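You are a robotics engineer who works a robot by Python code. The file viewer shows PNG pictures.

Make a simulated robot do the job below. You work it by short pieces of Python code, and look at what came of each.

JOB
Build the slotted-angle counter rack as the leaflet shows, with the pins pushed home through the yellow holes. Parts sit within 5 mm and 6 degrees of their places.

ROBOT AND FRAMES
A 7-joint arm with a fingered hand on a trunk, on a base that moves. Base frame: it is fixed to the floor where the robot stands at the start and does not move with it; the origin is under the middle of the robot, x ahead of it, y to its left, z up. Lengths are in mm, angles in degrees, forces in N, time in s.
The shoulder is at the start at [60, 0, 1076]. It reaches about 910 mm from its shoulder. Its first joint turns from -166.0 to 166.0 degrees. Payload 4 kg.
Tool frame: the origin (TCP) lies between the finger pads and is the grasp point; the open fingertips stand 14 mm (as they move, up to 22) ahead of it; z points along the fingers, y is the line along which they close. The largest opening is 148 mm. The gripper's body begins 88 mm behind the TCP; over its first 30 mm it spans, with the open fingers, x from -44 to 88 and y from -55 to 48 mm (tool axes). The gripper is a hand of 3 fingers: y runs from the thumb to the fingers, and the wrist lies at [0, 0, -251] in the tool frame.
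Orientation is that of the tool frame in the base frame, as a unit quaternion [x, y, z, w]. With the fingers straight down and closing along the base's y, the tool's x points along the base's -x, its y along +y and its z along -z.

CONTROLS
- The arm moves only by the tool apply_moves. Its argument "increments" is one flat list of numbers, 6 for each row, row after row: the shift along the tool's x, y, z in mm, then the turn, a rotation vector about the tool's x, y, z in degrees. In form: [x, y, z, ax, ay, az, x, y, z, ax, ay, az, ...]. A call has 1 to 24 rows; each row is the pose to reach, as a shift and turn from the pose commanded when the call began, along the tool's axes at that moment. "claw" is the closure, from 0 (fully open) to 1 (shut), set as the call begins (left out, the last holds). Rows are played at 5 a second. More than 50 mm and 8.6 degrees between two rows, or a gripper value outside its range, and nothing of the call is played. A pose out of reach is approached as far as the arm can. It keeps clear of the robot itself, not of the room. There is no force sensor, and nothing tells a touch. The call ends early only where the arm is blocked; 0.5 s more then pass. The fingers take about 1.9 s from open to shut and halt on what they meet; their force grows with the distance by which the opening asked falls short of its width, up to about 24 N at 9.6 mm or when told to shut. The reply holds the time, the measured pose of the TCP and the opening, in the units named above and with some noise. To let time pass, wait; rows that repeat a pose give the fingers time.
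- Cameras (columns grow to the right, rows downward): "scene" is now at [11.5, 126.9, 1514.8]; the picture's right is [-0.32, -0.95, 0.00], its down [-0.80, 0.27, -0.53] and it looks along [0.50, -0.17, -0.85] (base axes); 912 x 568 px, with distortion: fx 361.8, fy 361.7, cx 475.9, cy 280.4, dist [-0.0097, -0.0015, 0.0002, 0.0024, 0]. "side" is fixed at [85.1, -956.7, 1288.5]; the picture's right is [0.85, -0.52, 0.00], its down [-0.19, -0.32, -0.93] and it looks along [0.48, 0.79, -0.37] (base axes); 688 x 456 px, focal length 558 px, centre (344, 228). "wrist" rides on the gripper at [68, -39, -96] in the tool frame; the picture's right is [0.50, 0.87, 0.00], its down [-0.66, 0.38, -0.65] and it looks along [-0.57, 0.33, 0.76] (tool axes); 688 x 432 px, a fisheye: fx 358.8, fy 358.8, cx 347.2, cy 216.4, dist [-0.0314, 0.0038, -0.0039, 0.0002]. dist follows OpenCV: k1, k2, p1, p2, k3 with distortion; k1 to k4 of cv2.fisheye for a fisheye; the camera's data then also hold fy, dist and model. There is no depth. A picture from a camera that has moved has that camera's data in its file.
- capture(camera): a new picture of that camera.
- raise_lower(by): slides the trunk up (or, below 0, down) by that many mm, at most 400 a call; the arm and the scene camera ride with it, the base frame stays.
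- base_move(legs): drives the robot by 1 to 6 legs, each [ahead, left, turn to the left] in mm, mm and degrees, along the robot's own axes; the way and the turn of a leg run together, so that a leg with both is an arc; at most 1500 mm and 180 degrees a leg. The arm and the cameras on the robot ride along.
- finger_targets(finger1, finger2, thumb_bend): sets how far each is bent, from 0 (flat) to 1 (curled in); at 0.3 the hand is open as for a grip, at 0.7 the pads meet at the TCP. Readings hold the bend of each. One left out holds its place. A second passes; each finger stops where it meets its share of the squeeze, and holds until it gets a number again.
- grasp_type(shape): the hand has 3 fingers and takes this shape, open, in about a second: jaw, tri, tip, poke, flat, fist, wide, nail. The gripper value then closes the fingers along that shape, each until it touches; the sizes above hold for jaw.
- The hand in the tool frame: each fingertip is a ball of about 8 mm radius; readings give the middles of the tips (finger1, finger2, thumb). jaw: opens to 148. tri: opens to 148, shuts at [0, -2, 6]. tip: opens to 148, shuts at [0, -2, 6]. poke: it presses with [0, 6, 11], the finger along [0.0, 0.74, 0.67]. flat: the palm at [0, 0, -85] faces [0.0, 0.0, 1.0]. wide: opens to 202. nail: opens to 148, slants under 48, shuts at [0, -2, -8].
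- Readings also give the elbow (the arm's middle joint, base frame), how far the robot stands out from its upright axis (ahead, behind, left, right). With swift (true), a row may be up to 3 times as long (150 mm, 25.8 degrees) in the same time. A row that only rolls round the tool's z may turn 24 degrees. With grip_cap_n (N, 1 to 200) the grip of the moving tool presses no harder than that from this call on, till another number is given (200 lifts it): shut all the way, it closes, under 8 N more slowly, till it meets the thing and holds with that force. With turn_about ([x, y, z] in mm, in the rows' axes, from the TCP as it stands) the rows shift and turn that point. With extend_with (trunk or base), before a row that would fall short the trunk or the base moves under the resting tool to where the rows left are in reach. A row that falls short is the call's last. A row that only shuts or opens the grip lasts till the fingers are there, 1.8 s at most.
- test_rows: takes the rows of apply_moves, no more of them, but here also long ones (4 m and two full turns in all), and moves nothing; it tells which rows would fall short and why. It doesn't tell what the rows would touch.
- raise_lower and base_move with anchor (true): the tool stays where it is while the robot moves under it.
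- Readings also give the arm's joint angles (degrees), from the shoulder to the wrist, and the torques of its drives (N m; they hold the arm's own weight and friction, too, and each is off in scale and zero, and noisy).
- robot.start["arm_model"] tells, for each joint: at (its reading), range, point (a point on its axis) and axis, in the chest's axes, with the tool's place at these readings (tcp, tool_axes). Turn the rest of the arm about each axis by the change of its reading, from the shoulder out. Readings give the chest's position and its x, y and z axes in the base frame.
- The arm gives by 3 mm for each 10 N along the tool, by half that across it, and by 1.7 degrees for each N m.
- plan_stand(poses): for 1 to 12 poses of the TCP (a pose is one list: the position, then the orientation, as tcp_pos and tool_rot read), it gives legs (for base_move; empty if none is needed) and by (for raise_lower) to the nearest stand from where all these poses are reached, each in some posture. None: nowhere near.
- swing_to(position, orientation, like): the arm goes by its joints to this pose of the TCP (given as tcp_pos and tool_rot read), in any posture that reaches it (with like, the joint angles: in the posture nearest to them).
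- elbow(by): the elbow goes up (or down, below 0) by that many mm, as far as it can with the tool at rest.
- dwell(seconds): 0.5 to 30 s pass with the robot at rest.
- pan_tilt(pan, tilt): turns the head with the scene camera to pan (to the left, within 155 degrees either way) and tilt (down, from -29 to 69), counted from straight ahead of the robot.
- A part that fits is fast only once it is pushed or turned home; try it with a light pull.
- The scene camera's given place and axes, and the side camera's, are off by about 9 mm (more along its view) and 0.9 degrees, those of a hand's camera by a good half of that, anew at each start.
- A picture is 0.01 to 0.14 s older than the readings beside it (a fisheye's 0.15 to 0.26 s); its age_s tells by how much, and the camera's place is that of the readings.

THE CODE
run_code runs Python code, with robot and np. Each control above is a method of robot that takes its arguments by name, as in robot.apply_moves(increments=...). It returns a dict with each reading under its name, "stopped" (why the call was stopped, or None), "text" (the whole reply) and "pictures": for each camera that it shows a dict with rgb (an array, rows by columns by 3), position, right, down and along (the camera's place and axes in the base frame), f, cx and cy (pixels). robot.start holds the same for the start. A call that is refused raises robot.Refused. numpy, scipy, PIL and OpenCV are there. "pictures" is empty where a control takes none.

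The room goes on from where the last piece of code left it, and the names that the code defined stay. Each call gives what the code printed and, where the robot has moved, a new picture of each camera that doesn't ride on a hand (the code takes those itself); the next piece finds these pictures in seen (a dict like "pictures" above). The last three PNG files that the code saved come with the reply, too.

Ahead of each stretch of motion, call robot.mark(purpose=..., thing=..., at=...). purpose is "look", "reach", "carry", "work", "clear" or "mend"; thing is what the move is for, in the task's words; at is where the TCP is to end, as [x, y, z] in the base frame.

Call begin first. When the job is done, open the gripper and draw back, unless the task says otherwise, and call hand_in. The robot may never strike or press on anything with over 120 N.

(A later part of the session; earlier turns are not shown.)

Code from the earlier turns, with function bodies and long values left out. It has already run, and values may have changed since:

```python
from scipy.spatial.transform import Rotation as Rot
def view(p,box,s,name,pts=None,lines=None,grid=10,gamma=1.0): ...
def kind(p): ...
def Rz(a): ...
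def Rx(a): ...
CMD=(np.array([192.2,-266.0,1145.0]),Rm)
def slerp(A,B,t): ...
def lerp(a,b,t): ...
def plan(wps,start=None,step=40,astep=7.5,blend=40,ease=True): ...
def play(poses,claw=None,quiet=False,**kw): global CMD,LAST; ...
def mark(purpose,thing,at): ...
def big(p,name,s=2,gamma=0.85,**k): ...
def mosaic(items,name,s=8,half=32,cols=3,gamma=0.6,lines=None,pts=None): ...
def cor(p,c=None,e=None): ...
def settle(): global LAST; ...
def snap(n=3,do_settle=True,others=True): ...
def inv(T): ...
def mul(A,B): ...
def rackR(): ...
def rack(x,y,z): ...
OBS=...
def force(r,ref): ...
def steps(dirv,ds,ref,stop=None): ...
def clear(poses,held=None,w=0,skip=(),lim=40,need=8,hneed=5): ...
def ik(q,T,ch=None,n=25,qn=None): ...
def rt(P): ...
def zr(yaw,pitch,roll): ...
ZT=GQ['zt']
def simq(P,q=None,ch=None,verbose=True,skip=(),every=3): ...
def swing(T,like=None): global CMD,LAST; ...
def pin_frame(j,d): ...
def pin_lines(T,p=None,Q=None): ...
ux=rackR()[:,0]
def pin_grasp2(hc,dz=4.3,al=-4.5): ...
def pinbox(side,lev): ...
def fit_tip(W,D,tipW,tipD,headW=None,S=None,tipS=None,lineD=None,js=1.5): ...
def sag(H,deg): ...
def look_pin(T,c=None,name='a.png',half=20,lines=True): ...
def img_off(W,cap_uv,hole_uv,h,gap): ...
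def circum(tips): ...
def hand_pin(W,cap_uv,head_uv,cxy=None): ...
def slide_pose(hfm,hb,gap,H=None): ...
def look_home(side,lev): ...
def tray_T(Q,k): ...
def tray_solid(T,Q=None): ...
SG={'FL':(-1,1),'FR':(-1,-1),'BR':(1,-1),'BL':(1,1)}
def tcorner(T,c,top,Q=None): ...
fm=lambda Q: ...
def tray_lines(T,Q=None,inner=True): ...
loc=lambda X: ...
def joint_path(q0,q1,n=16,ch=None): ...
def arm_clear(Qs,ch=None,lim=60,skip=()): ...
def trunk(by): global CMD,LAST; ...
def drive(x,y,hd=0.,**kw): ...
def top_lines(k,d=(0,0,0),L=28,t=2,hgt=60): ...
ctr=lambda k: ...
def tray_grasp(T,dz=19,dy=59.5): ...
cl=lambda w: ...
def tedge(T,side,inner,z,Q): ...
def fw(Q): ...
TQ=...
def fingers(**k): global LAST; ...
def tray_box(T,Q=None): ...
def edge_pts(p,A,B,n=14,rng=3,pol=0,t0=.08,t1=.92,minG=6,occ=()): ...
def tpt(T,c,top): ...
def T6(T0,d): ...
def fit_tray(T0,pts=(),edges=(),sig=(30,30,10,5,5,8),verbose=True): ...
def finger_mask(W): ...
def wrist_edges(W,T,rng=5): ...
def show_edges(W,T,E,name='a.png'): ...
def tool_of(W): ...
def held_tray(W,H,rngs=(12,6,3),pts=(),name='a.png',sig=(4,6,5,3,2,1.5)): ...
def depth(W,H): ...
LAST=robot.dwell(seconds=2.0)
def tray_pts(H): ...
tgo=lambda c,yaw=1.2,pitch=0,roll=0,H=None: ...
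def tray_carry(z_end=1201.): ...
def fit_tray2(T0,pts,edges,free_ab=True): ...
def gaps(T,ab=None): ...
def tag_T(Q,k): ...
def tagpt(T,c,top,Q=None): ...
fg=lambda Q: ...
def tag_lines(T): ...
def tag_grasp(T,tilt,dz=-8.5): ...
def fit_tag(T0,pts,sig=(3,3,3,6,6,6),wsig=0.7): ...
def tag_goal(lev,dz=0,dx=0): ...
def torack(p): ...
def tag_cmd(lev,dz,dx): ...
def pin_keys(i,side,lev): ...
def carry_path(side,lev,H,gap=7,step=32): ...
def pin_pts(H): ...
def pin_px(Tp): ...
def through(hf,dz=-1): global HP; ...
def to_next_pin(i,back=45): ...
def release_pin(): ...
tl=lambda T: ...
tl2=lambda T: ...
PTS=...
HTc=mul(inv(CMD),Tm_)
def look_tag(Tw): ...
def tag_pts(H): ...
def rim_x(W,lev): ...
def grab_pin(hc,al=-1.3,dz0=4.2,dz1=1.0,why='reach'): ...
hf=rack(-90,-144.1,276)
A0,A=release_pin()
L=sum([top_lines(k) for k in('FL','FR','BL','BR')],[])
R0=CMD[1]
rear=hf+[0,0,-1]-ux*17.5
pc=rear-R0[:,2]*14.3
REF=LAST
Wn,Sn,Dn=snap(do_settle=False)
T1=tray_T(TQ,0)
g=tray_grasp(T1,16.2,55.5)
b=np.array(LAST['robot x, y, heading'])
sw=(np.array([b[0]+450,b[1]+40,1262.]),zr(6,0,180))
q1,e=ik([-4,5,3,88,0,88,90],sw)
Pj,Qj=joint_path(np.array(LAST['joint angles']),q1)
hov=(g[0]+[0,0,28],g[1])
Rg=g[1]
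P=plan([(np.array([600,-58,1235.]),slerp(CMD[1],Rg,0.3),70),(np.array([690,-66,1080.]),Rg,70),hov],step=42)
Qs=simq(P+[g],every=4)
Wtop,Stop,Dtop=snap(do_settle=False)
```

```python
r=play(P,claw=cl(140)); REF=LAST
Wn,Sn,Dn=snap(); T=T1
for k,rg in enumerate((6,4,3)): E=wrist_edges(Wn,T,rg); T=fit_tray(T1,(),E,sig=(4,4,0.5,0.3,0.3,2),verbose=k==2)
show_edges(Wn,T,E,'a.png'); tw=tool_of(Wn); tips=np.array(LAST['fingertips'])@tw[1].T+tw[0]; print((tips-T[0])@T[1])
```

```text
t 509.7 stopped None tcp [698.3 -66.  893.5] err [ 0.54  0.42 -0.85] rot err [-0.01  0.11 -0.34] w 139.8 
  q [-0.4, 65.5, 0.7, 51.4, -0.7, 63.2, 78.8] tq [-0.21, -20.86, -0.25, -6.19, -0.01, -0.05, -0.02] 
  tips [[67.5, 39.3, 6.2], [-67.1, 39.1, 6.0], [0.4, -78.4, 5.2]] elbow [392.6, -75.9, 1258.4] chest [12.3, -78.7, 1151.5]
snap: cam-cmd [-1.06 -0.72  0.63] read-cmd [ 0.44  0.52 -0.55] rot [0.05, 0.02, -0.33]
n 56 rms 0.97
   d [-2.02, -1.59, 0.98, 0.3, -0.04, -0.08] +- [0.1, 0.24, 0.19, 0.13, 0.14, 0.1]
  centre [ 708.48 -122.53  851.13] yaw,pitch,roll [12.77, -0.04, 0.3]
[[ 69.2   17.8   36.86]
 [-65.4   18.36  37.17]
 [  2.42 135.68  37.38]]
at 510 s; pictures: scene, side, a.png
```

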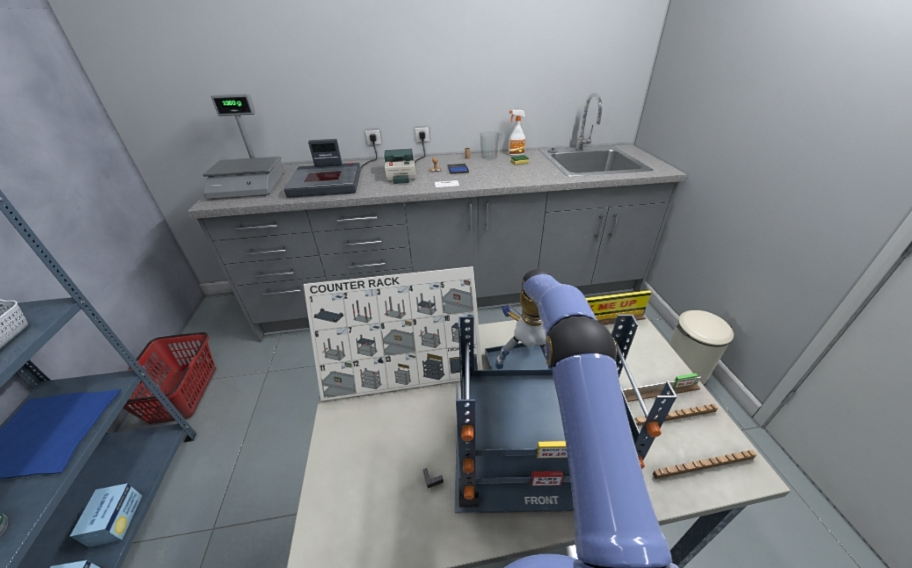

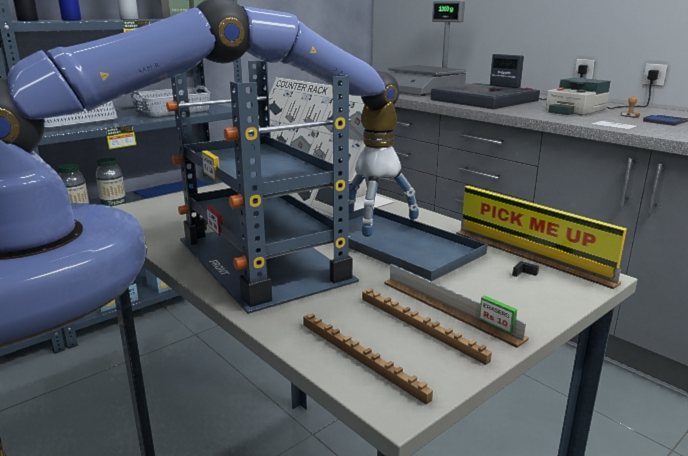

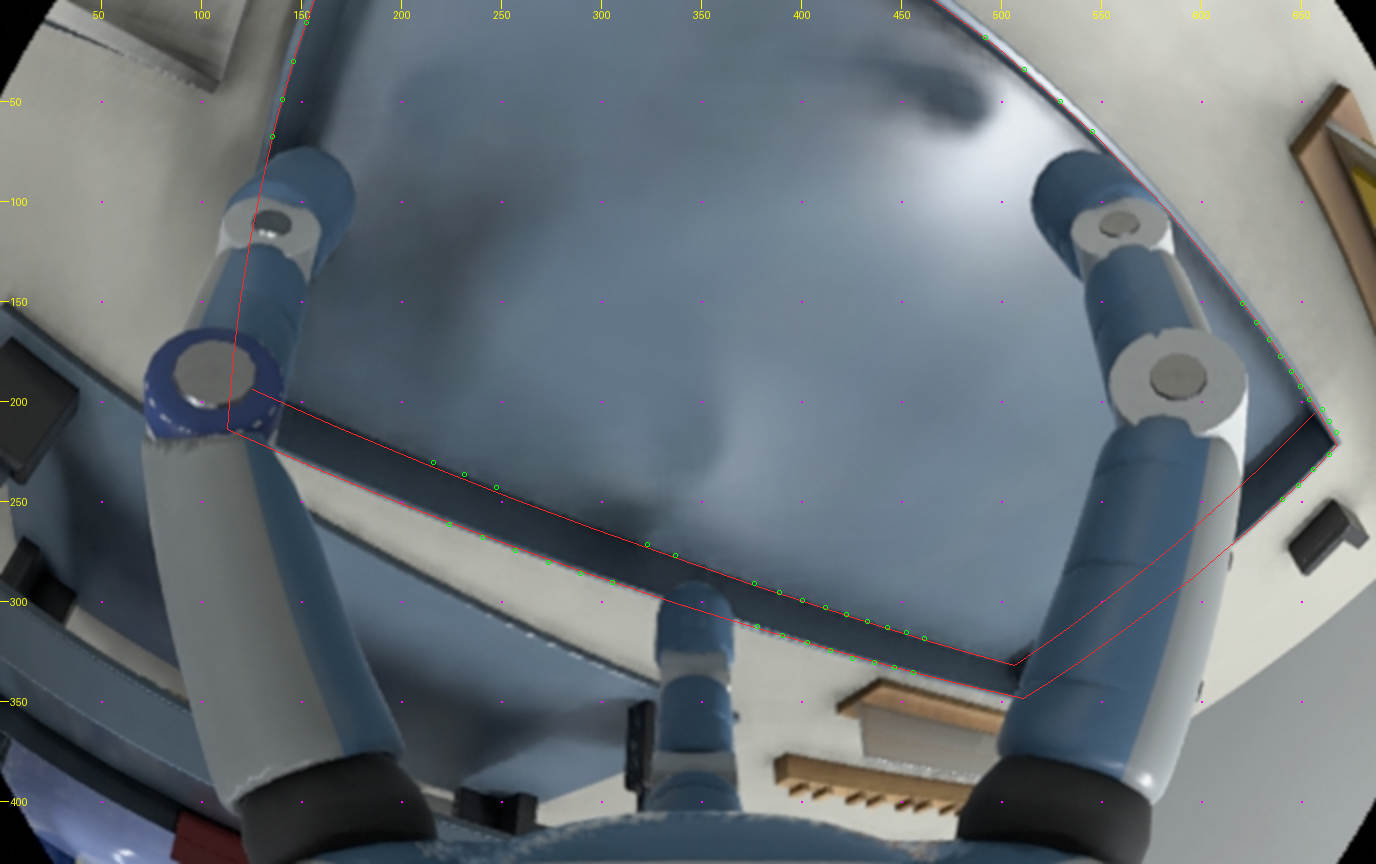

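```python
import inspect
T1=(np.array([708.5,-122.4,ZT+0.3]),Rz(12.8)); g=tray_grasp(T1,16.0,55.5); print(g[0])
mark('reach','tray',g[0])
up=np.array([0,0,1.])
r=play(plan([(g[0]+4.5*up,g[1])],step=14)); F=force(r,REF); print(F); assert F[2]<5
r=play([(g[0]+1.5*up,g[1]),g],claw=cl(153)); F=force(r,REF); print(F); assert F[2]<12
r=play([(g[0]-2.4*up,g[1])]*3,claw=cl(176)); print(force(r,REF), r['fingertips'])
Wn,Sn,Dn=snap()
T,H0=held_tray(Wn,mul(inv(CMD),T1),rngs=(8,4,3))
```

```text
[696.2  -68.28 866.45]
t 511.3 stopped None tcp [696.1 -68.9 870.9] err [-0.1  -0.62 -0.05] rot err [ 0.    0.   -0.28] w 139.8 
  q [-0.2, 67.3, 0.6, 51.8, -0.6, 60.9, 78.5] tq [-0.27, -20.49, -0.43, -6.15, -0.02, -0.02, -0.03] 
  tips [[67.5, 39.3, 6.2], [-67.1, 39.1, 6.0], [0.4, -78.4, 5.2]] elbow [396.5, -75.9, 1246.5] chest [12.2, -78.6, 1151.5]
[0.09 0.06 0.45]
t 512.2 stopped None tcp [697.3 -69.  867.4] err [ 1.1  -0.72  0.95] rot err [ 0.    0.   -0.28] w 149.1 
  q [-0.2, 67.7, 0.6, 51.9, -0.6, 60.4, 78.5] tq [-0.31, -20.04, -0.32, -6.44, 0.02, 0.06, -0.03] 
  tips [[72.8, 41.7, 4.7], [-73.2, 41.2, 5.3], [0.4, -85.4, 4.9]] elbow [397.6, -76.2, 1249.3] chest [12.1, -78.7, 1151.5]
[ 0.31 -0.09  0.72]
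t 513.2 stopped None tcp [696.4 -69.4 863.9] err [ 0.2  -1.12 -0.15] rot err [-0.01  0.11 -0.28] w 175.1 
  q [-0.3, 68.0, 0.5, 51.8, -0.6, 60.3, 78.6] tq [-0.95, -21.89, -0.54, -7.0, -0.05, -0.18, -0.04] 
  tips [[75.0, 45.1, 1.1], [-75.0, 45.5, 1.3], [-0.7, -92.0, -0.6]] elbow [399.3, -75.2, 1242.2] chest [12.3, -78.6, 1151.4]
[-0.55 -0.12 -1.51] [[75.0, 45.1, 1.1], [-75.0, 45.5, 1.3], [-0.7, -92.0, -0.6]]
snap: cam-cmd [-1.27 -0.58  1.27] read-cmd [ 0.4  -1.12 -0.05] rot [-0.02, -0.01, -0.29]
n 45 rms 0.78
   d [-0.0, 0.01, -0.0, -0.0, -0.0, -0.0] +- [0.09, 0.35, 0.2, 0.14, 0.17, 0.08]
  centre [ 708.77 -123.32  851.82] yaw,pitch,roll [12.75, -0.29, 0.48]
  in hand [ 0.57 56.09 12.54] [0.15, -0.29, 0.5]
at 514 s; pictures: scene, side, a.png
```

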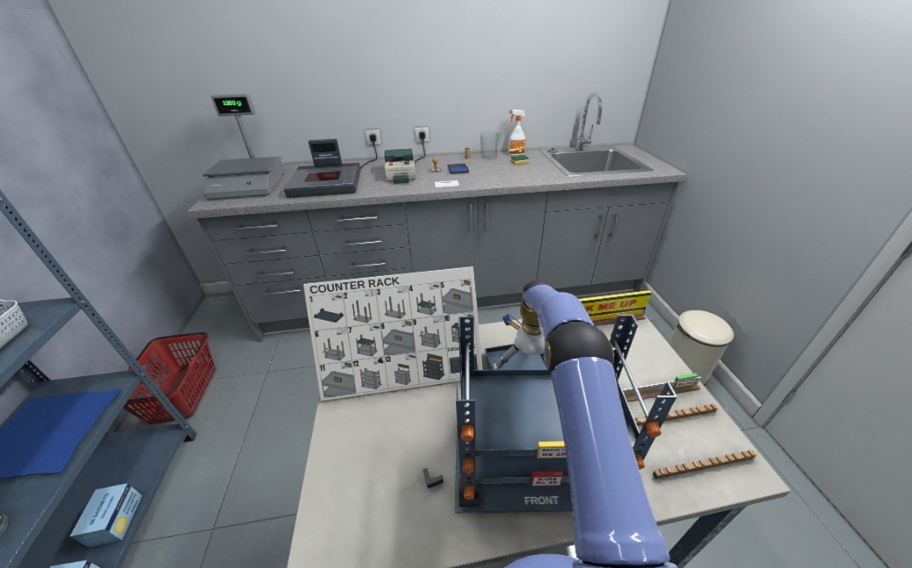

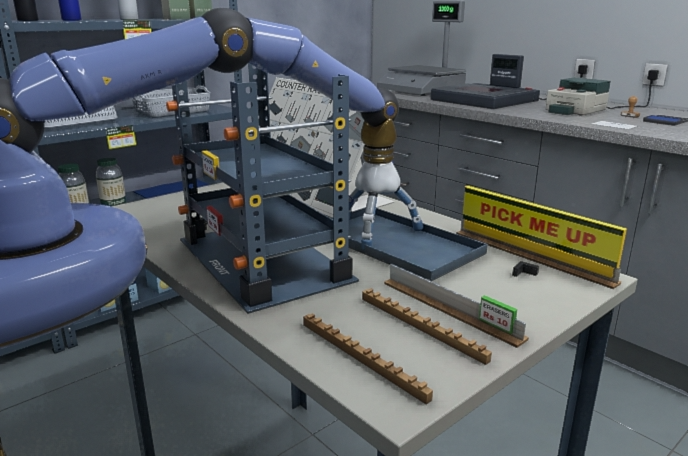

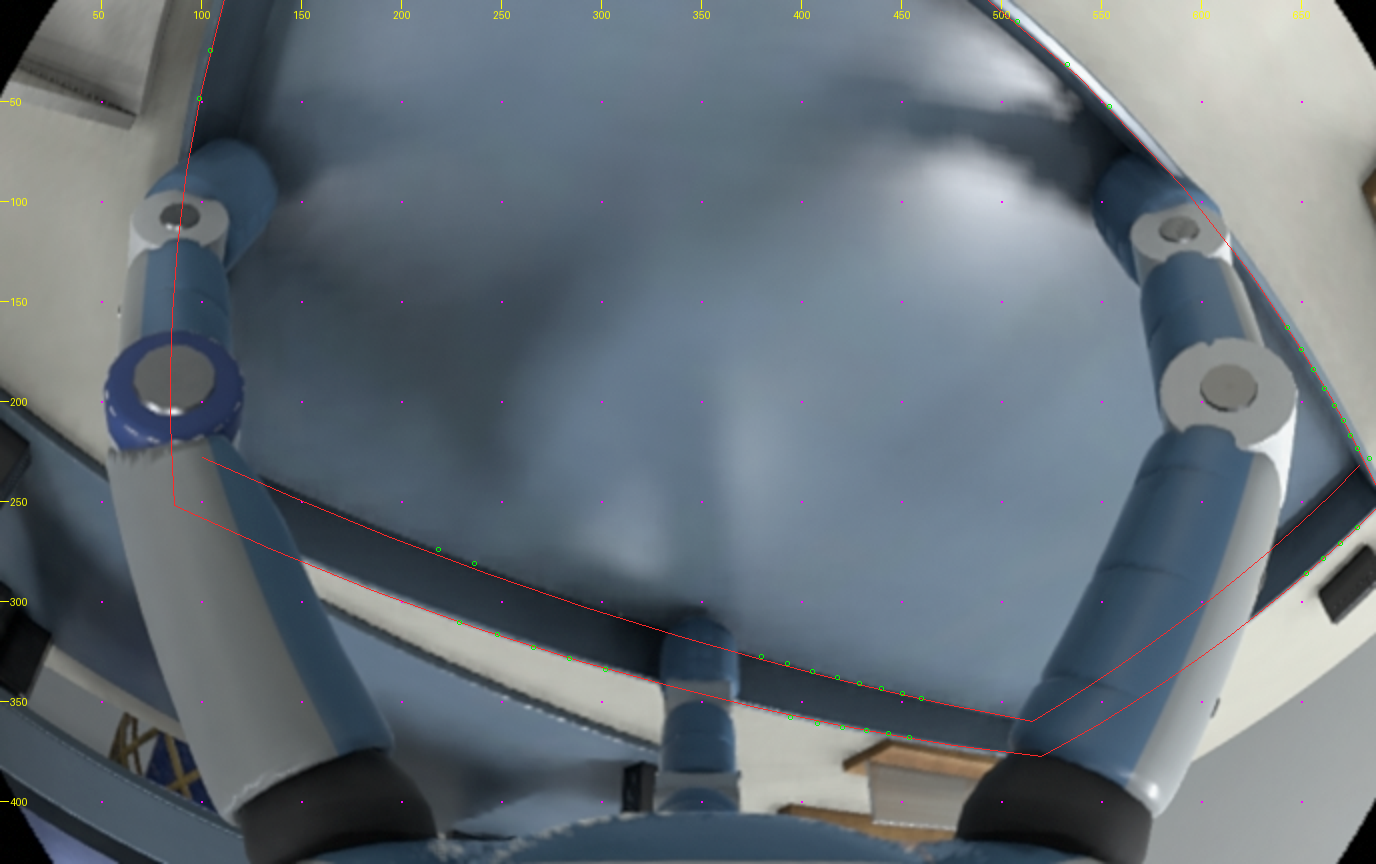

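```python
p0,R0=CMD[0].copy(),CMD[1]
mark('carry','tray',p0+[-2,-12,50])
r=play(plan([(p0+[0,-6,22],R0,10),(p0+[-2,-12,50],R0)],step=11)); print(force(r,REF))
Wn,Sn,Dn=snap()
T,H1=held_tray(Wn,HTc)
```

```text
t 515.6 stopped None tcp [693.8 -81.8 912.7] err [-0.4  -1.52 -1.35] rot err [ 0.34  0.04 -0.28] w 161.4 
  q [1.0, 62.7, 0.5, 53.4, -0.2, 64.0, 77.0] tq [-0.27, -22.05, -0.3, -7.67, -0.13, 0.03, -0.05] 
  tips [[74.8, 43.1, 6.3], [-73.9, 41.8, 6.7], [-0.2, -95.9, -3.2]] elbow [388.8, -82.2, 1273.7] chest [12.5, -78.7, 1151.5]
[ 0.15  0.31 -2.56]
snap: cam-cmd [-0.5  -2.56 -0.76] read-cmd [-0.4  -1.52 -1.45] rot [0.19, 0.15, -0.26]
n 46 rms 0.59
   d [-0.01, 0.03, -0.01, -0.03, -0.0, 0.05] +- [0.1, 0.35, 0.18, 0.14, 0.16, 0.09]
  centre [ 705.69 -127.35  896.23] yaw,pitch,roll [13.62, 0.39, 1.63]
  in hand [ 1.39 47.54 17.13] [1.0, 0.32, 1.48]
at 516 s; pictures: scene, side, a.png
```

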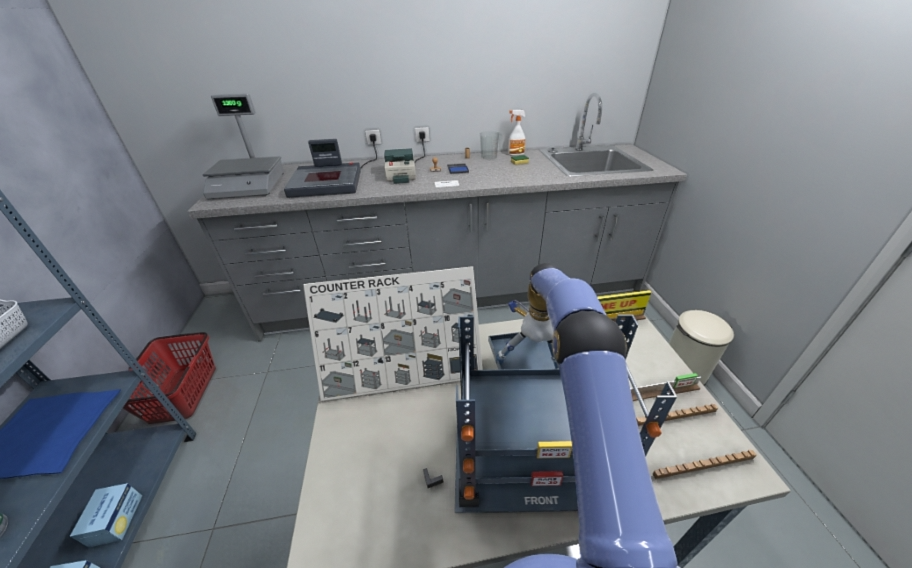

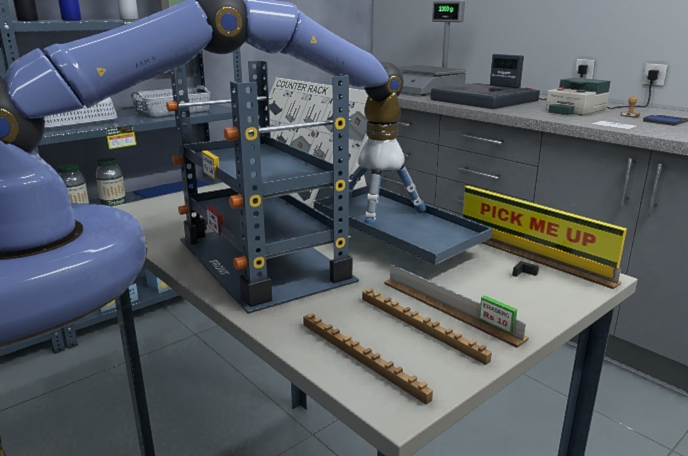

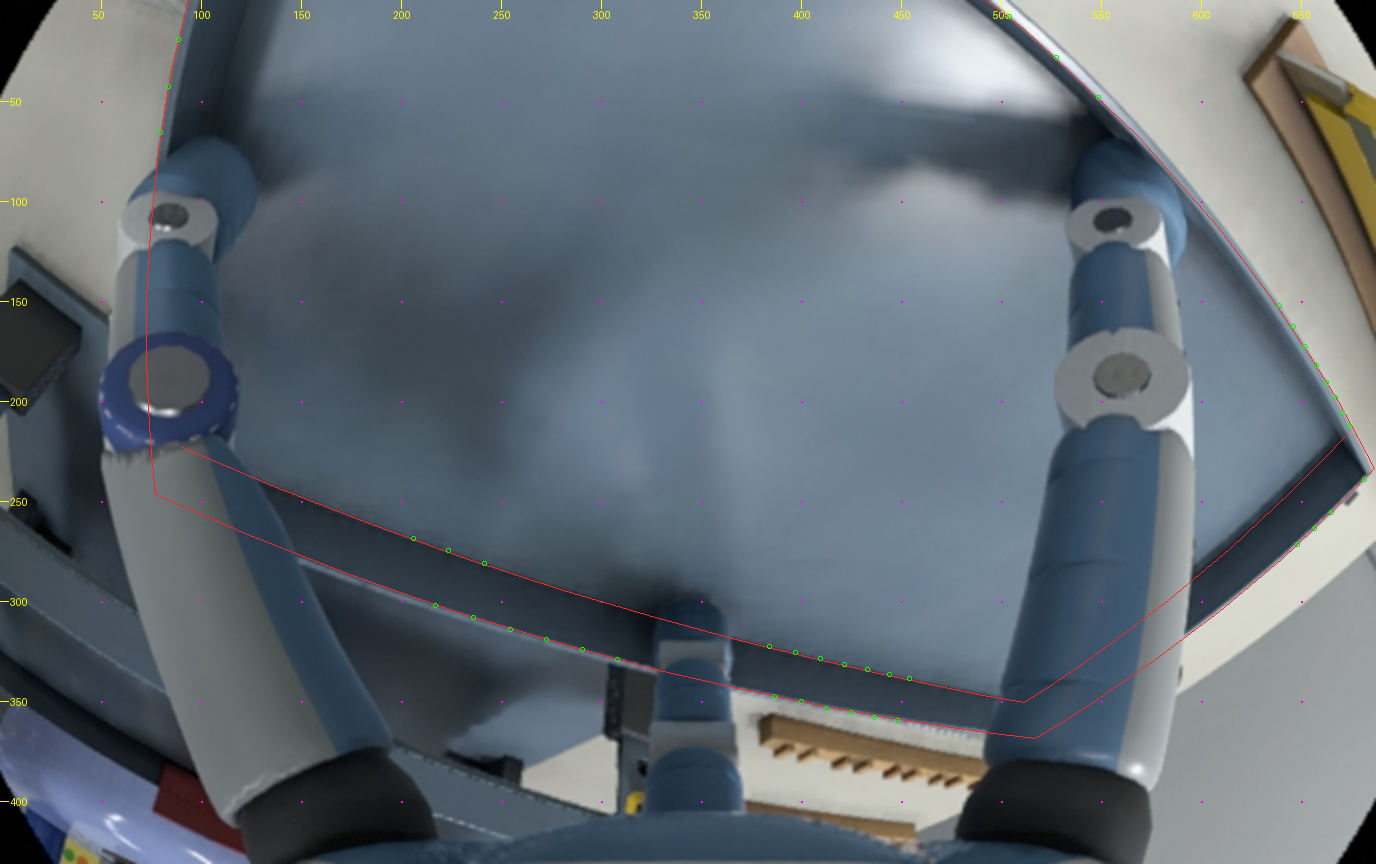

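```python
HT_old=HTc; HTc=lerp(H1,HT_old,0.6); print(HTc[0], Rot.from_matrix(Rx(180)@HTc[1]).as_euler('ZYX',degrees=True))
OBS_tr=OBS.pop('trays')
P=tray_carry(1205.)
for H in (H1,HTc,HT_old):
    try: clear(P,held=tray_pts(H),w=158,hneed=-3)
    except AssertionError as e: print(e)
Qs=simq(P); arm_clear(Qs); rt(P)
for k,p in enumerate(P): 
    t=mul(p,HTc); print(k,t[0],np.round(Rot.from_matrix(t[1]).as_euler('ZYX',degrees=True),1))
```

```text
[ 0.6  48.89 18.6 ] [0.52 0.08 2.84]
25 rows; clearances {('leaflet', 'held'): (21, 4.0), ('tags', 'held'): (27, 0.5), ('pin1R', 'held'): (30, 6.5), ('tray1', 'held'): (36, 7.0), ('postBR', 'held'): (15, 24.0), ('pin2R', 'held'): (14, 10.5), ('pin2L', 'held'): (21, 11.0), ('postBL', 'held'): (8, 24.0), ('postBL', 'hand'): (22, 20.0, 15), ('postFL', 'held'): (9, 24.0), ('postFR', 'held'): (16, 24.0)}
25 rows; clearances {('leaflet', 'held'): (23, 4.0), ('tags', 'held'): (22, 0.5), ('pin1R', 'held'): (27, 6.5), ('tray1', 'held'): (37, 7.0), ('postBR', 'held'): (11, 24.0), ('pin2R', 'held'): (12, 10.5), ('postBL', 'held'): (11, 24.0), ('pin2L', 'held'): (23, 11.0), ('postBL', 'hand'): (22, 20.0, 15), ('postFL', 'held'): (11, 24.0), ('postFR', 'held'): (11, 24.0)}
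25 rows; clearances {('leaflet', 'held'): (25, 4.0), ('tags', 'held'): (19, 1.0), ('pin1R', 'held'): (26, 6.5), ('tray1', 'held'): (37, 6.5), ('postBR', 'held'): (8, 24.0), ('pin2R', 'held'): (10, 11.0), ('pin2L', 'held'): (24, 10.5), ('postBL', 'held'): (12, 24.0), ('postBL', 'hand'): (22, 20.0, 15), ('postFR', 'held'): (7, 24.0), ('postFL', 'held'): (12, 24.0)}
0 [ 0 61  0 56  0 64 79] err 0.0 elbow [ 384.  -78. 1284.]
3 [-2 51 -2 63  0 65 87] err 0.0 elbow [ 358.  -68. 1333.]
6 [-3 45 -3 63  0 71 89] err 0.0 elbow [ 336.  -63. 1364.]
9 [-5 40 -3 59  0 79 92] err 0.0 elbow [ 318.  -58. 1384.]
12 [-6 38 -3 51  0 88 94] err 0.0 elbow [ 308.  -53. 1394.]
15 [-8 34 -3 48  0 94 96] err 0.0 elbow [ 290.  -47. 1409.]
18 [-11  21  -3  69  -1  89  98] err 0.0 elbow [ 225.  -50. 1453.]
21 [-13   9  -2  86  -2  84 101] err 0.0 elbow [ 160.  -59. 1478.]
24 [-14   3  -1  96  -3  82 102] err 0.0 elbow [ 127.  -66. 1486.]
forearm clearance {} max q4 96
arm clearance {}
every row is in reach
0 [ 700.58 -127.24  903.99] [11.9  0.1  2.6]
1 [ 690.47 -125.99  921.08] [9.1 0.1 2.2]
2 [ 680.35 -124.09  941.07] [ 6.3 -0.   1.7]
3 [ 673.47 -121.16  963.4 ] [ 4.7 -0.2  1.5]
4 [ 669.85 -117.65  985.98] [ 4.2 -0.4  1.4]
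5 [ 666.43 -114.1  1008.58] [ 3.7 -0.7  1.3]
6 [ 663.   -110.55 1031.17] [ 3.2 -0.9  1.3]
7 [ 659.57 -107.   1053.76] [ 2.8 -1.2  1.2]
8 [ 656.15 -103.45 1076.35] [ 2.3 -1.4  1.1]
9 [ 652.82  -99.71 1098.91] [ 1.9 -1.7  1.1]
10 [ 649.81  -95.41 1121.39] [ 1.5 -2.   1. ]
11 [ 647.14  -90.48 1143.76] [ 1.3 -2.4  1. ]
12 [ 644.83  -84.94 1166.01] [ 1.2 -2.8  1. ]
13 [ 642.83  -78.85 1188.13] [ 1.2 -3.3  1. ]
14 [ 639.83  -72.64 1210.01] [ 1.2 -3.7  1. ]
15 [ 621.25  -67.66 1220.  ] [ 1.2 -3.3  1. ]
16 [ 598.15  -64.77 1219.99] [ 1.2 -2.4  1. ]
17 [ 575.04  -62.05 1219.9 ] [ 1.2 -1.6  1. ]
18 [ 551.94  -60.09 1219.36] [ 1.2 -1.   0.9]
19 [ 528.87  -58.94 1218.36] [ 1.2 -0.7  0.7]
20 [ 505.84  -58.16 1217.14] [ 1.2 -0.5  0.5]
21 [ 482.81  -57.38 1215.93] [ 1.2 -0.3  0.3]
22 [ 459.78  -56.6  1214.71] [ 1.2 -0.1  0.1]
23 [ 446.78  -56.15 1211.82] [ 1.2 -0.   0. ]
24 [ 446.24  -56.13 1205.  ] [1.2 0.  0. ]
at 518 s; pictures: scene, side
```

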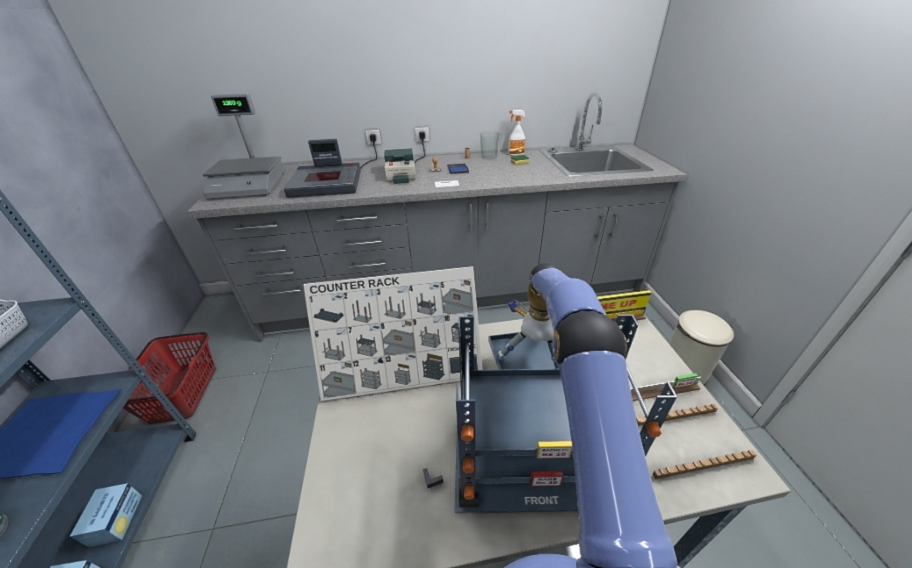

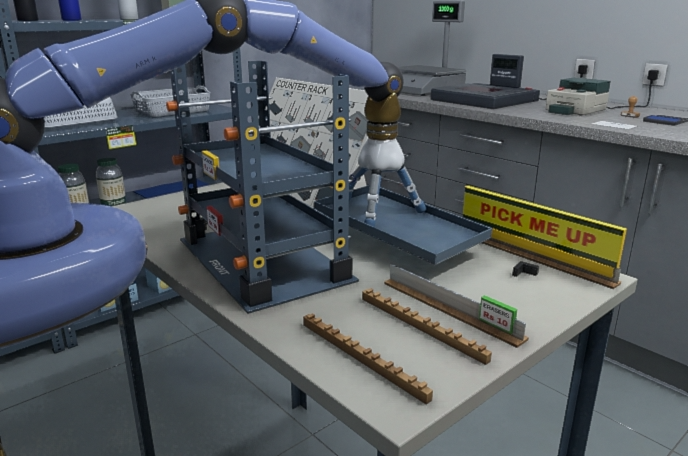

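```python
def tray_carry(z_end=1205.):
    c0=mul(CMD,HTc)[0]; ce=rack(0,0,0)
    W=[(*tgo([680,-124,c0[2]+55],5,0,1.5),25),(*tgo([654,-95,1135],1.2,-2,1),50),(*tgo([642,-70,1220],1.2,-4,1),18),(*tgo([560,-60,1220],1.2,-1,1),30),(*tgo([ce[0],ce[1],1215]),6),tgo([ce[0],ce[1],z_end])]
    return plan(W,step=25.2,astep=3)
P=tray_carry(1205.)
for H in (H1,HT_old): clear(P,held=tray_pts(H),w=158,hneed=5)
Qs=simq(P,every=6); rt(P)
mark('carry','tray',P[-1][0])
r=play(P); REF=settle()
Wn,Sn,Dn=snap(do_settle=False)
T,H1=held_tray(Wn,HTc); gaps(T)
E=wrist_edges(Wn,T,3)
mosaic([(cor(Dn),tpt(T,c,1)) for c in('FL','FR','BL','BR')]+[(cor(Sn),tpt(T,c,1)) for c in('FL','BL')],'b.png',s=10,half=22,lines=L+tl2(T))
mosaic([(cor(Dn),tpt(T,c,1)) for c in('FL','FR','BL','BR')]+[(cor(Sn),tpt(T,c,1)) for c in('FL','BL')],'c.png',s=10,half=22)
```

```text
24 rows; clearances {('leaflet', 'held'): (21, 4.0), ('tags', 'held'): (29, 0.5), ('pin1R', 'held'): (35, 6.0), ('pin2R', 'held'): (19, 10.0), ('pin2L', 'held'): (25, 10.5), ('postBR', 'held'): (15, 23.0), ('postBL', 'held'): (8, 23.0), ('postBL', 'hand'): (23, 19.0, 15), ('postFL', 'held'): (9, 23.0), ('postFR', 'held'): (16, 23.0)}
24 rows; clearances {('leaflet', 'held'): (25, 4.0), ('tags', 'held'): (21, 0.5), ('pin1R', 'held'): (32, 6.0), ('postBR', 'held'): (8, 23.0), ('pin2R', 'held'): (16, 10.5), ('pin2L', 'held'): (27, 10.0), ('postBL', 'held'): (12, 23.0), ('postBL', 'hand'): (23, 19.0, 15), ('postFL', 'held'): (12, 23.0), ('postFR', 'held'): (7, 23.0)}
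0 [ 0 61  0 55  0 64 79] err 0.0 elbow [ 384.  -78. 1284.]
6 [-3 46 -3 60  0 73 89] err 0.0 elbow [ 338.  -63. 1361.]
12 [-7 39 -3 47  0 91 94] err 0.0 elbow [ 313.  -52. 1389.]
18 [-11  18  -3  74  -1  87  99] err 0.0 elbow [ 207.  -53. 1461.]
23 [-14   3  -1  96  -3  82 102] err 0.0 elbow [ 127.  -66. 1486.]
forearm clearance {} max q4 96
every row is in reach
t 525.8 stopped None tcp [ 445.6   -7.5 1218.5] err [ 0.58 -1.11 -2.65] rot err [ 0.32  0.   -0.11] w 157.9 
  q [-13.3, 3.5, -1.3, 95.8, -2.4, 81.1, 102.1] tq [-0.22, -9.08, -0.47, -8.14, -0.24, 0.11, -0.02] 
  tips [[74.8, 43.1, 6.3], [-74.4, 43.0, 6.1], [0.7, -95.4, -1.8]] elbow [127.1, -66.9, 1487.1] chest [12.2, -78.6, 1151.9]
snap: cam-cmd [ 0.42  0.41 -1.97] read-cmd [ 0.68 -1.21 -2.55] rot [0.3, -0.02, -0.13]
n 44 rms 0.29
   d [0.0, -0.01, 0.04, -0.01, -0.04, -0.0] +- [0.1, 0.32, 0.19, 0.13, 0.15, 0.08]
  centre [ 446.91  -59.09 1204.62] yaw,pitch,roll [0.97, -0.52, 1.77]
  in hand [ 1.04 51.75 17.8 ] [0.35, -0.41, 4.4]
centre in rack [ 0.61 -2.97  8.47] yaw,pitch,roll [-0.23, -0.52, 1.77]
  FL gap x 2.4 gap y 3.6 height 15.3
  FR gap x 1.2 gap y -1.9 height 5.7
  BR gap x 1.2 gap y -2.6 height 7.2
  BL gap x 0.0 gap y 4.2 height 16.9
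at 527 s; pictures: scene, side, a.png, b.png, c.png
```

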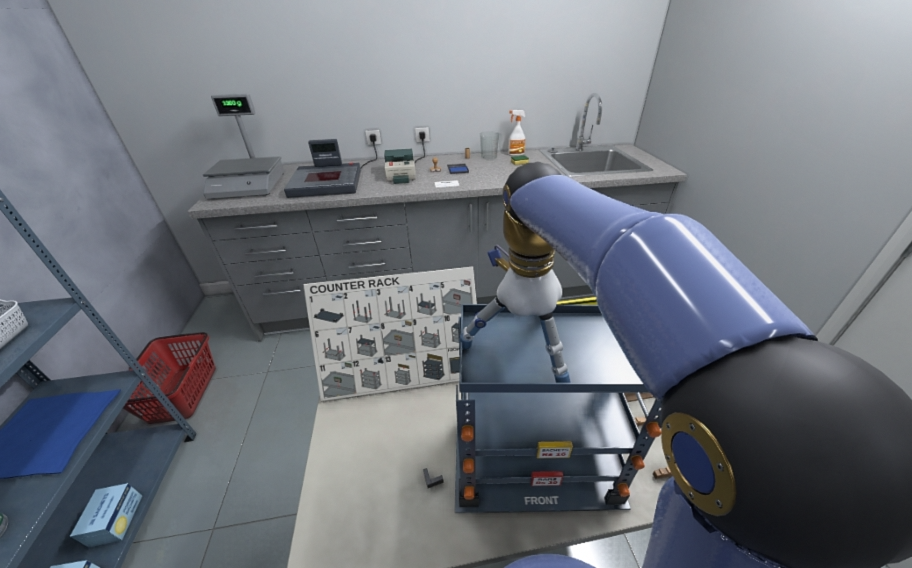

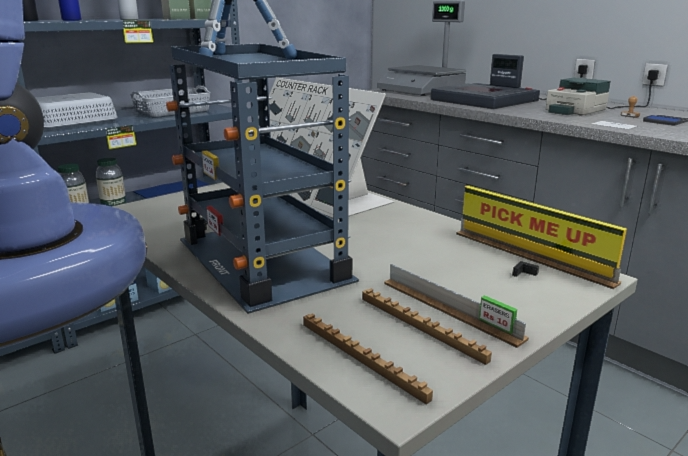

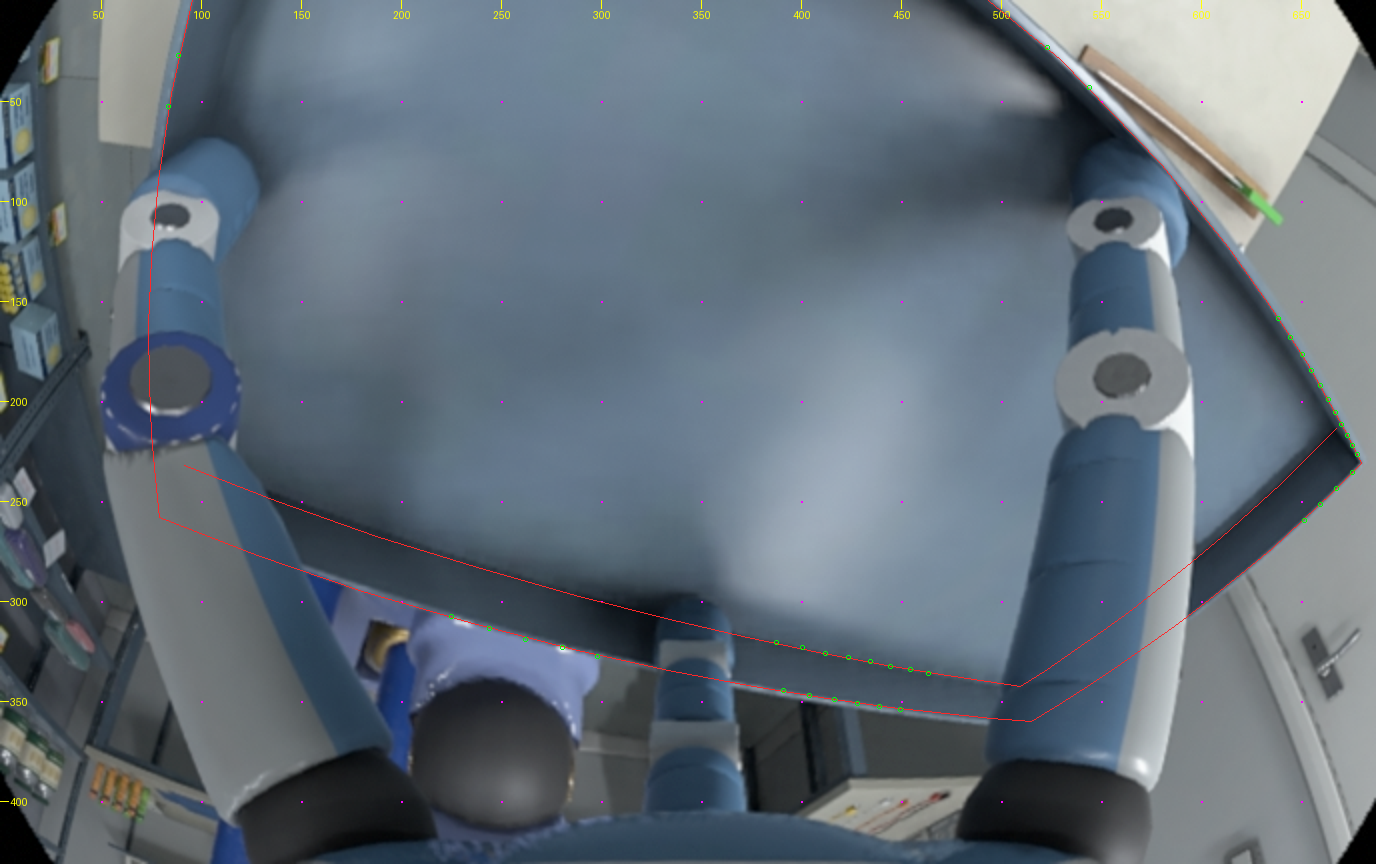

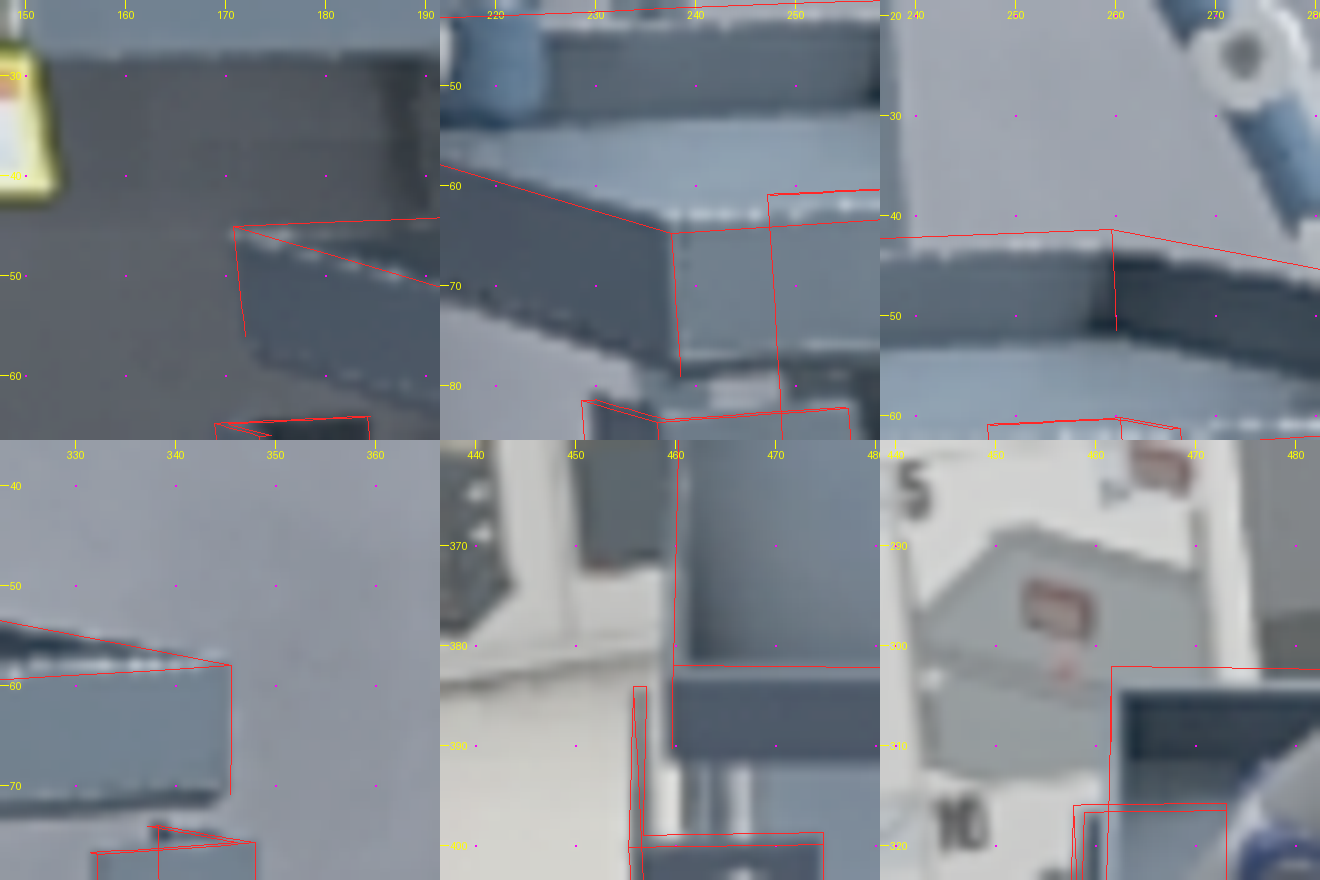

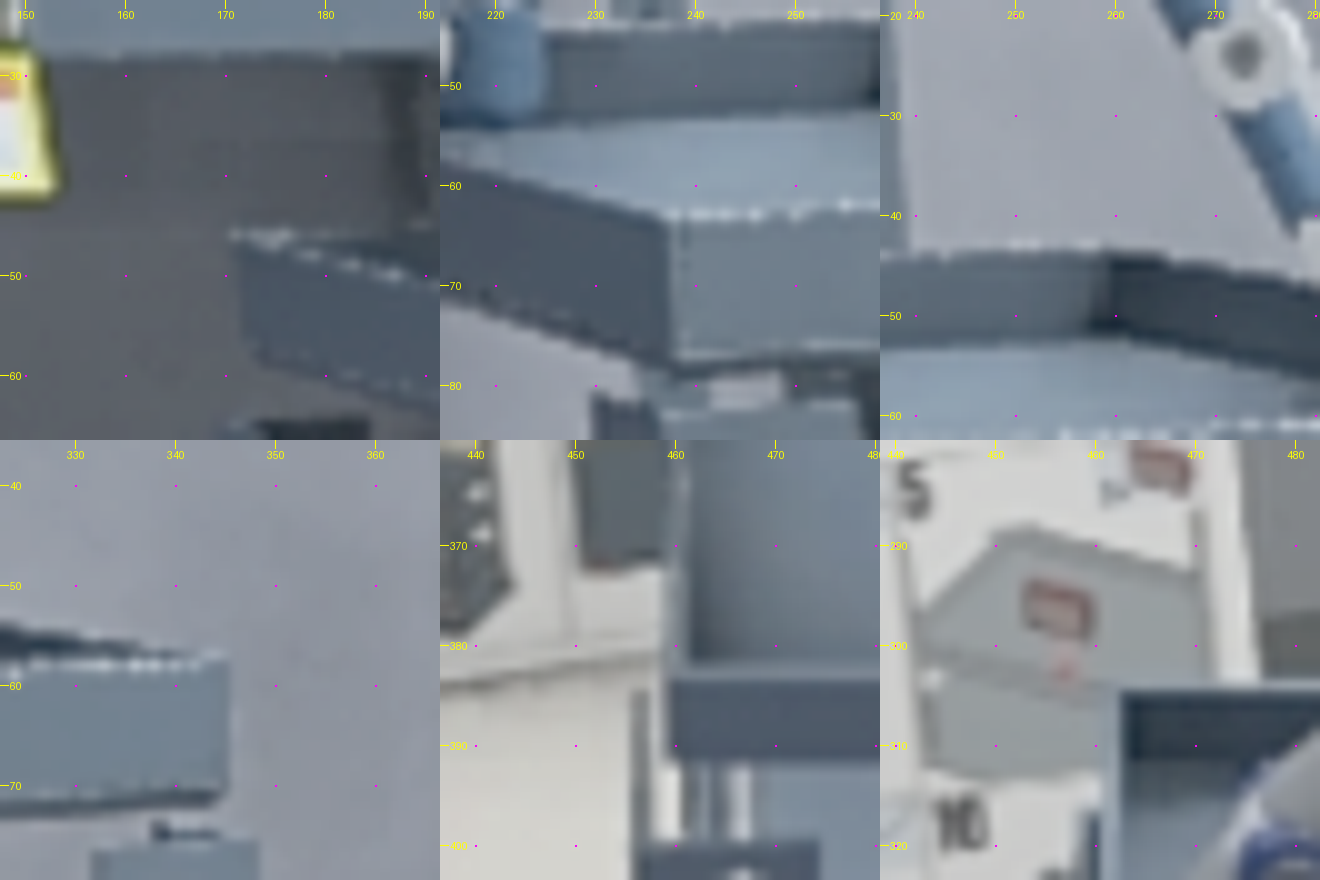

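```python
print([(kind(p),c,t,uv) for p,c,t,uv in PTS])
PTS=[(Dn,'FL',1,np.array([170.6,45.8])),(Dn,'FR',1,np.array([237.6,63.0])),(Dn,'BL',1,np.array([259.4,42.9])),(Dn,'BR',1,np.array([345.3,57.5])),(Sn,'FL',1,np.array([458.9,383.3])),(Sn,'BL',1,np.array([460.8,303.4]))]
Ta,ab=fit_tray2(T,PTS,E); gaps(Ta,ab); print(ab,TQ['ab'])
Tb,_=fit_tray2(T,PTS,[],free_ab=False); gaps(Tb)
```

```text
[('side', 'FL', 1, (171.0, 47.8)), ('side', 'FL', 0, (172.2, 59.0)), ('side', 'FR', 1, (236.4, 61.0)), ('side', 'FR', 0, (237.6, 75.0)), ('side', 'BL', 1, (259.0, 44.6)), ('side', 'BR', 1, (344.6, 55.2)), ('side', 'BR', 0, (344.7, 68.3)), ('scene', 'FL', 1, (458.8, 381.0)), ('scene', 'BL', 1, (461.3, 301.3))]
n 64 rms 0.51
   d [-0.38, 0.66, -0.26, -0.56, 0.41, 0.07] +- [0.36, 0.55, 0.26, 0.09, 0.15, 0.1]
   e [-0.71, -0.15, 0.12, -0.14, 0.14, 0.08] +- [0.44, 0.5, 0.35, 0.12, 0.09, 0.12]
   ab [85.75, 156.53] +- [0.22, 0.48]
  res [-0.1, -0.0, -0.1, 0.3, -0.1, -0.2, 0.1, 0.1, 0.1, -0.5, 0.2, -0.1]
centre in rack [ 0.23 -2.3   8.23] yaw,pitch,roll [-0.15, -0.11, 1.22]
  FL gap x 1.9 gap y 2.6 height 14.2
  FR gap x 1.1 gap y -1.6 height 7.5
  BR gap x 1.4 gap y -2.1 height 7.9
  BL gap x 0.6 gap y 3.1 height 14.5
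[ 85.75 156.53] [ 85.8  156.23]
n 24 rms 0.27
   d [-0.16, 1.13, -0.37, -0.66, 0.47, 0.14] +- [0.32, 0.38, 0.26, 0.09, 0.17, 0.09]
   e [0.0, 0.0, 0.0, 0.0, 0.0, 0.0] +- [0.7, 0.7, 0.7, 0.15, 0.15, 0.15]
  res [-0.1, 0.1, -0.1, 0.1, -0.2, 0.0, 0.1, -0.1, 0.1, -0.3, -0.0, 0.1]
centre in rack [ 0.45 -1.83  8.14] yaw,pitch,roll [-0.07, -0.05, 1.12]
  FL gap x 1.8 gap y 2.6 height 13.9
  FR gap x 1.4 gap y -1.0 height 7.8
  BR gap x 1.0 gap y -1.2 height 8.0
  BL gap x 0.6 gap y 2.8 height 14.1
at 527 s; pictures: none, as the robot has not moved
```

```python
HTc=mul(inv(CMD),lerp(Ta,Tb,0.5)); ce=rack(0,0,0)+0.35*ux
G=tgo([ce[0],ce[1],1199.]); print(G[0]-CMD[0])
mark('carry','tray',tgo([ce[0],ce[1],ZT+278.5])[0])
r=play([lerp(CMD,G,.7),G]); print(force(r,REF))
F=steps([0,0,-1],[4,8,14,22],REF,stop=3)
```

```text
[-0.12  2.39 -6.39]
t 527.5 stopped None tcp [ 445.3   -4.8 1214.6] err [ 0.4  -0.8  -0.17] rot err [ 0.22  0.05 -0.34] w 159.0 
  q [-14.0, 3.7, -0.8, 96.5, -3.7, 80.6, 103.5] tq [-0.3, -9.69, -0.44, -7.93, -0.23, 0.01, -0.05] 
  tips [[74.8, 43.1, 6.3], [-74.4, 43.0, 6.1], [-0.5, -93.6, -2.0]] elbow [127.3, -64.0, 1488.2] chest [12.2, -78.6, 1151.9]
[-0.02 -0.1  -0.42]
cmd 4.0 moved 5.7 F [ 0.07  0.13 -0.92] t 528.2
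cmd 8.0 moved 9.9 F [ 0.46  0.18 -0.97] t 529.0
cmd 14.0 moved 15.0 F [ 0.04  0.06 -1.09] t 529.7
cmd 22.0 moved 23.2 F [ 0.42  0.1  -0.98] t 530.4
at 530 s; pictures: scene, side
```

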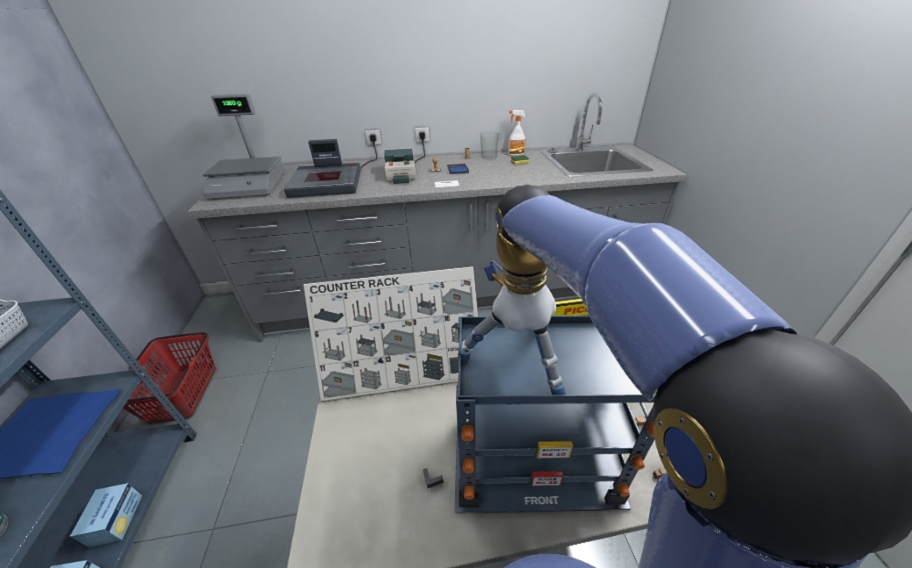

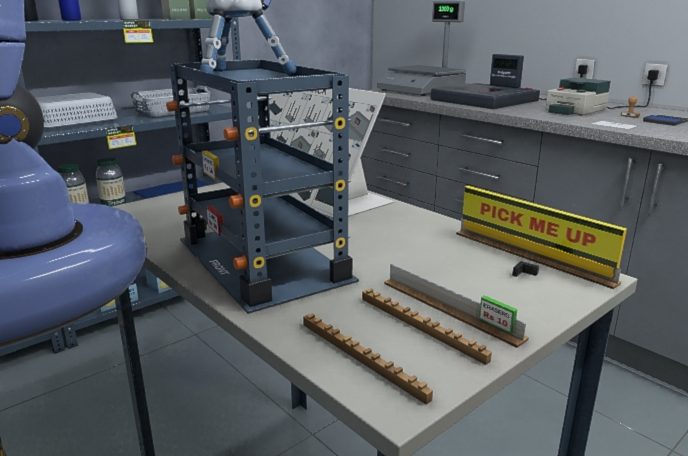

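```python
r=play(plan([tgo([ce[0],ce[1],ZT+278.5+6])],step=17)); print(force(r,REF))
F=steps([0,0,-1],[4,7,9.5],REF,stop=4)
Wn,Sn,Dn=snap(do_settle=False)
T,H1=held_tray(Wn,HTc,name=None); print(torack(T[0]))
Tseat=(rack(0,0,278.5),rackR())
view(cor(Dn),(150,40,370,200),6,'b.png',lines=tl2(Tseat),grid=0)
```

```text
t 533.9 stopped None tcp [ 444.3   -4.9 1149.6] err [-0.6  -0.9  -0.81] rot err [ 0.22  0.05 -0.34] w 162.0 
  q [-14.0, 5.4, -0.8, 105.9, -3.8, 69.4, 104.3] tq [-0.35, -10.43, -0.4, -7.69, -0.27, 0.07, -0.02] 
  tips [[74.8, 43.1, 6.3], [-74.4, 43.0, 6.1], [-0.7, -95.2, -3.2]] elbow [140.9, -63.9, 1485.7] chest [12.2, -78.6, 1151.9]
[ 0.31  0.04 -1.44]
cmd 4.0 moved 5.3 F [ 0.12 -0.47 -0.35] t 534.6
cmd 7.0 moved 7.3 F [0.37 0.55 3.52] t 535.3
cmd 9.5 moved 7.6 F [ 0.26 -0.12 10.62] t 536.0
snap: cam-cmd [0.45 0.17 3.86] read-cmd [-1.6   0.8   1.89] rot [-0.06, 0.07, -0.29]
n 42 rms 0.47
   d [-0.02, -0.06, 0.06, 0.03, -0.04, -0.02] +- [0.1, 0.36, 0.23, 0.15, 0.17, 0.08]
  centre [ 445.97  -55.82 1129.37] yaw,pitch,roll [1.01, -0.31, 0.36]
  in hand [ 1.11 51.17 18.08] [0.39, -0.36, 4.41]
[ -0.26   0.32 279.22]
at 536 s; pictures: scene, side, b.png
```

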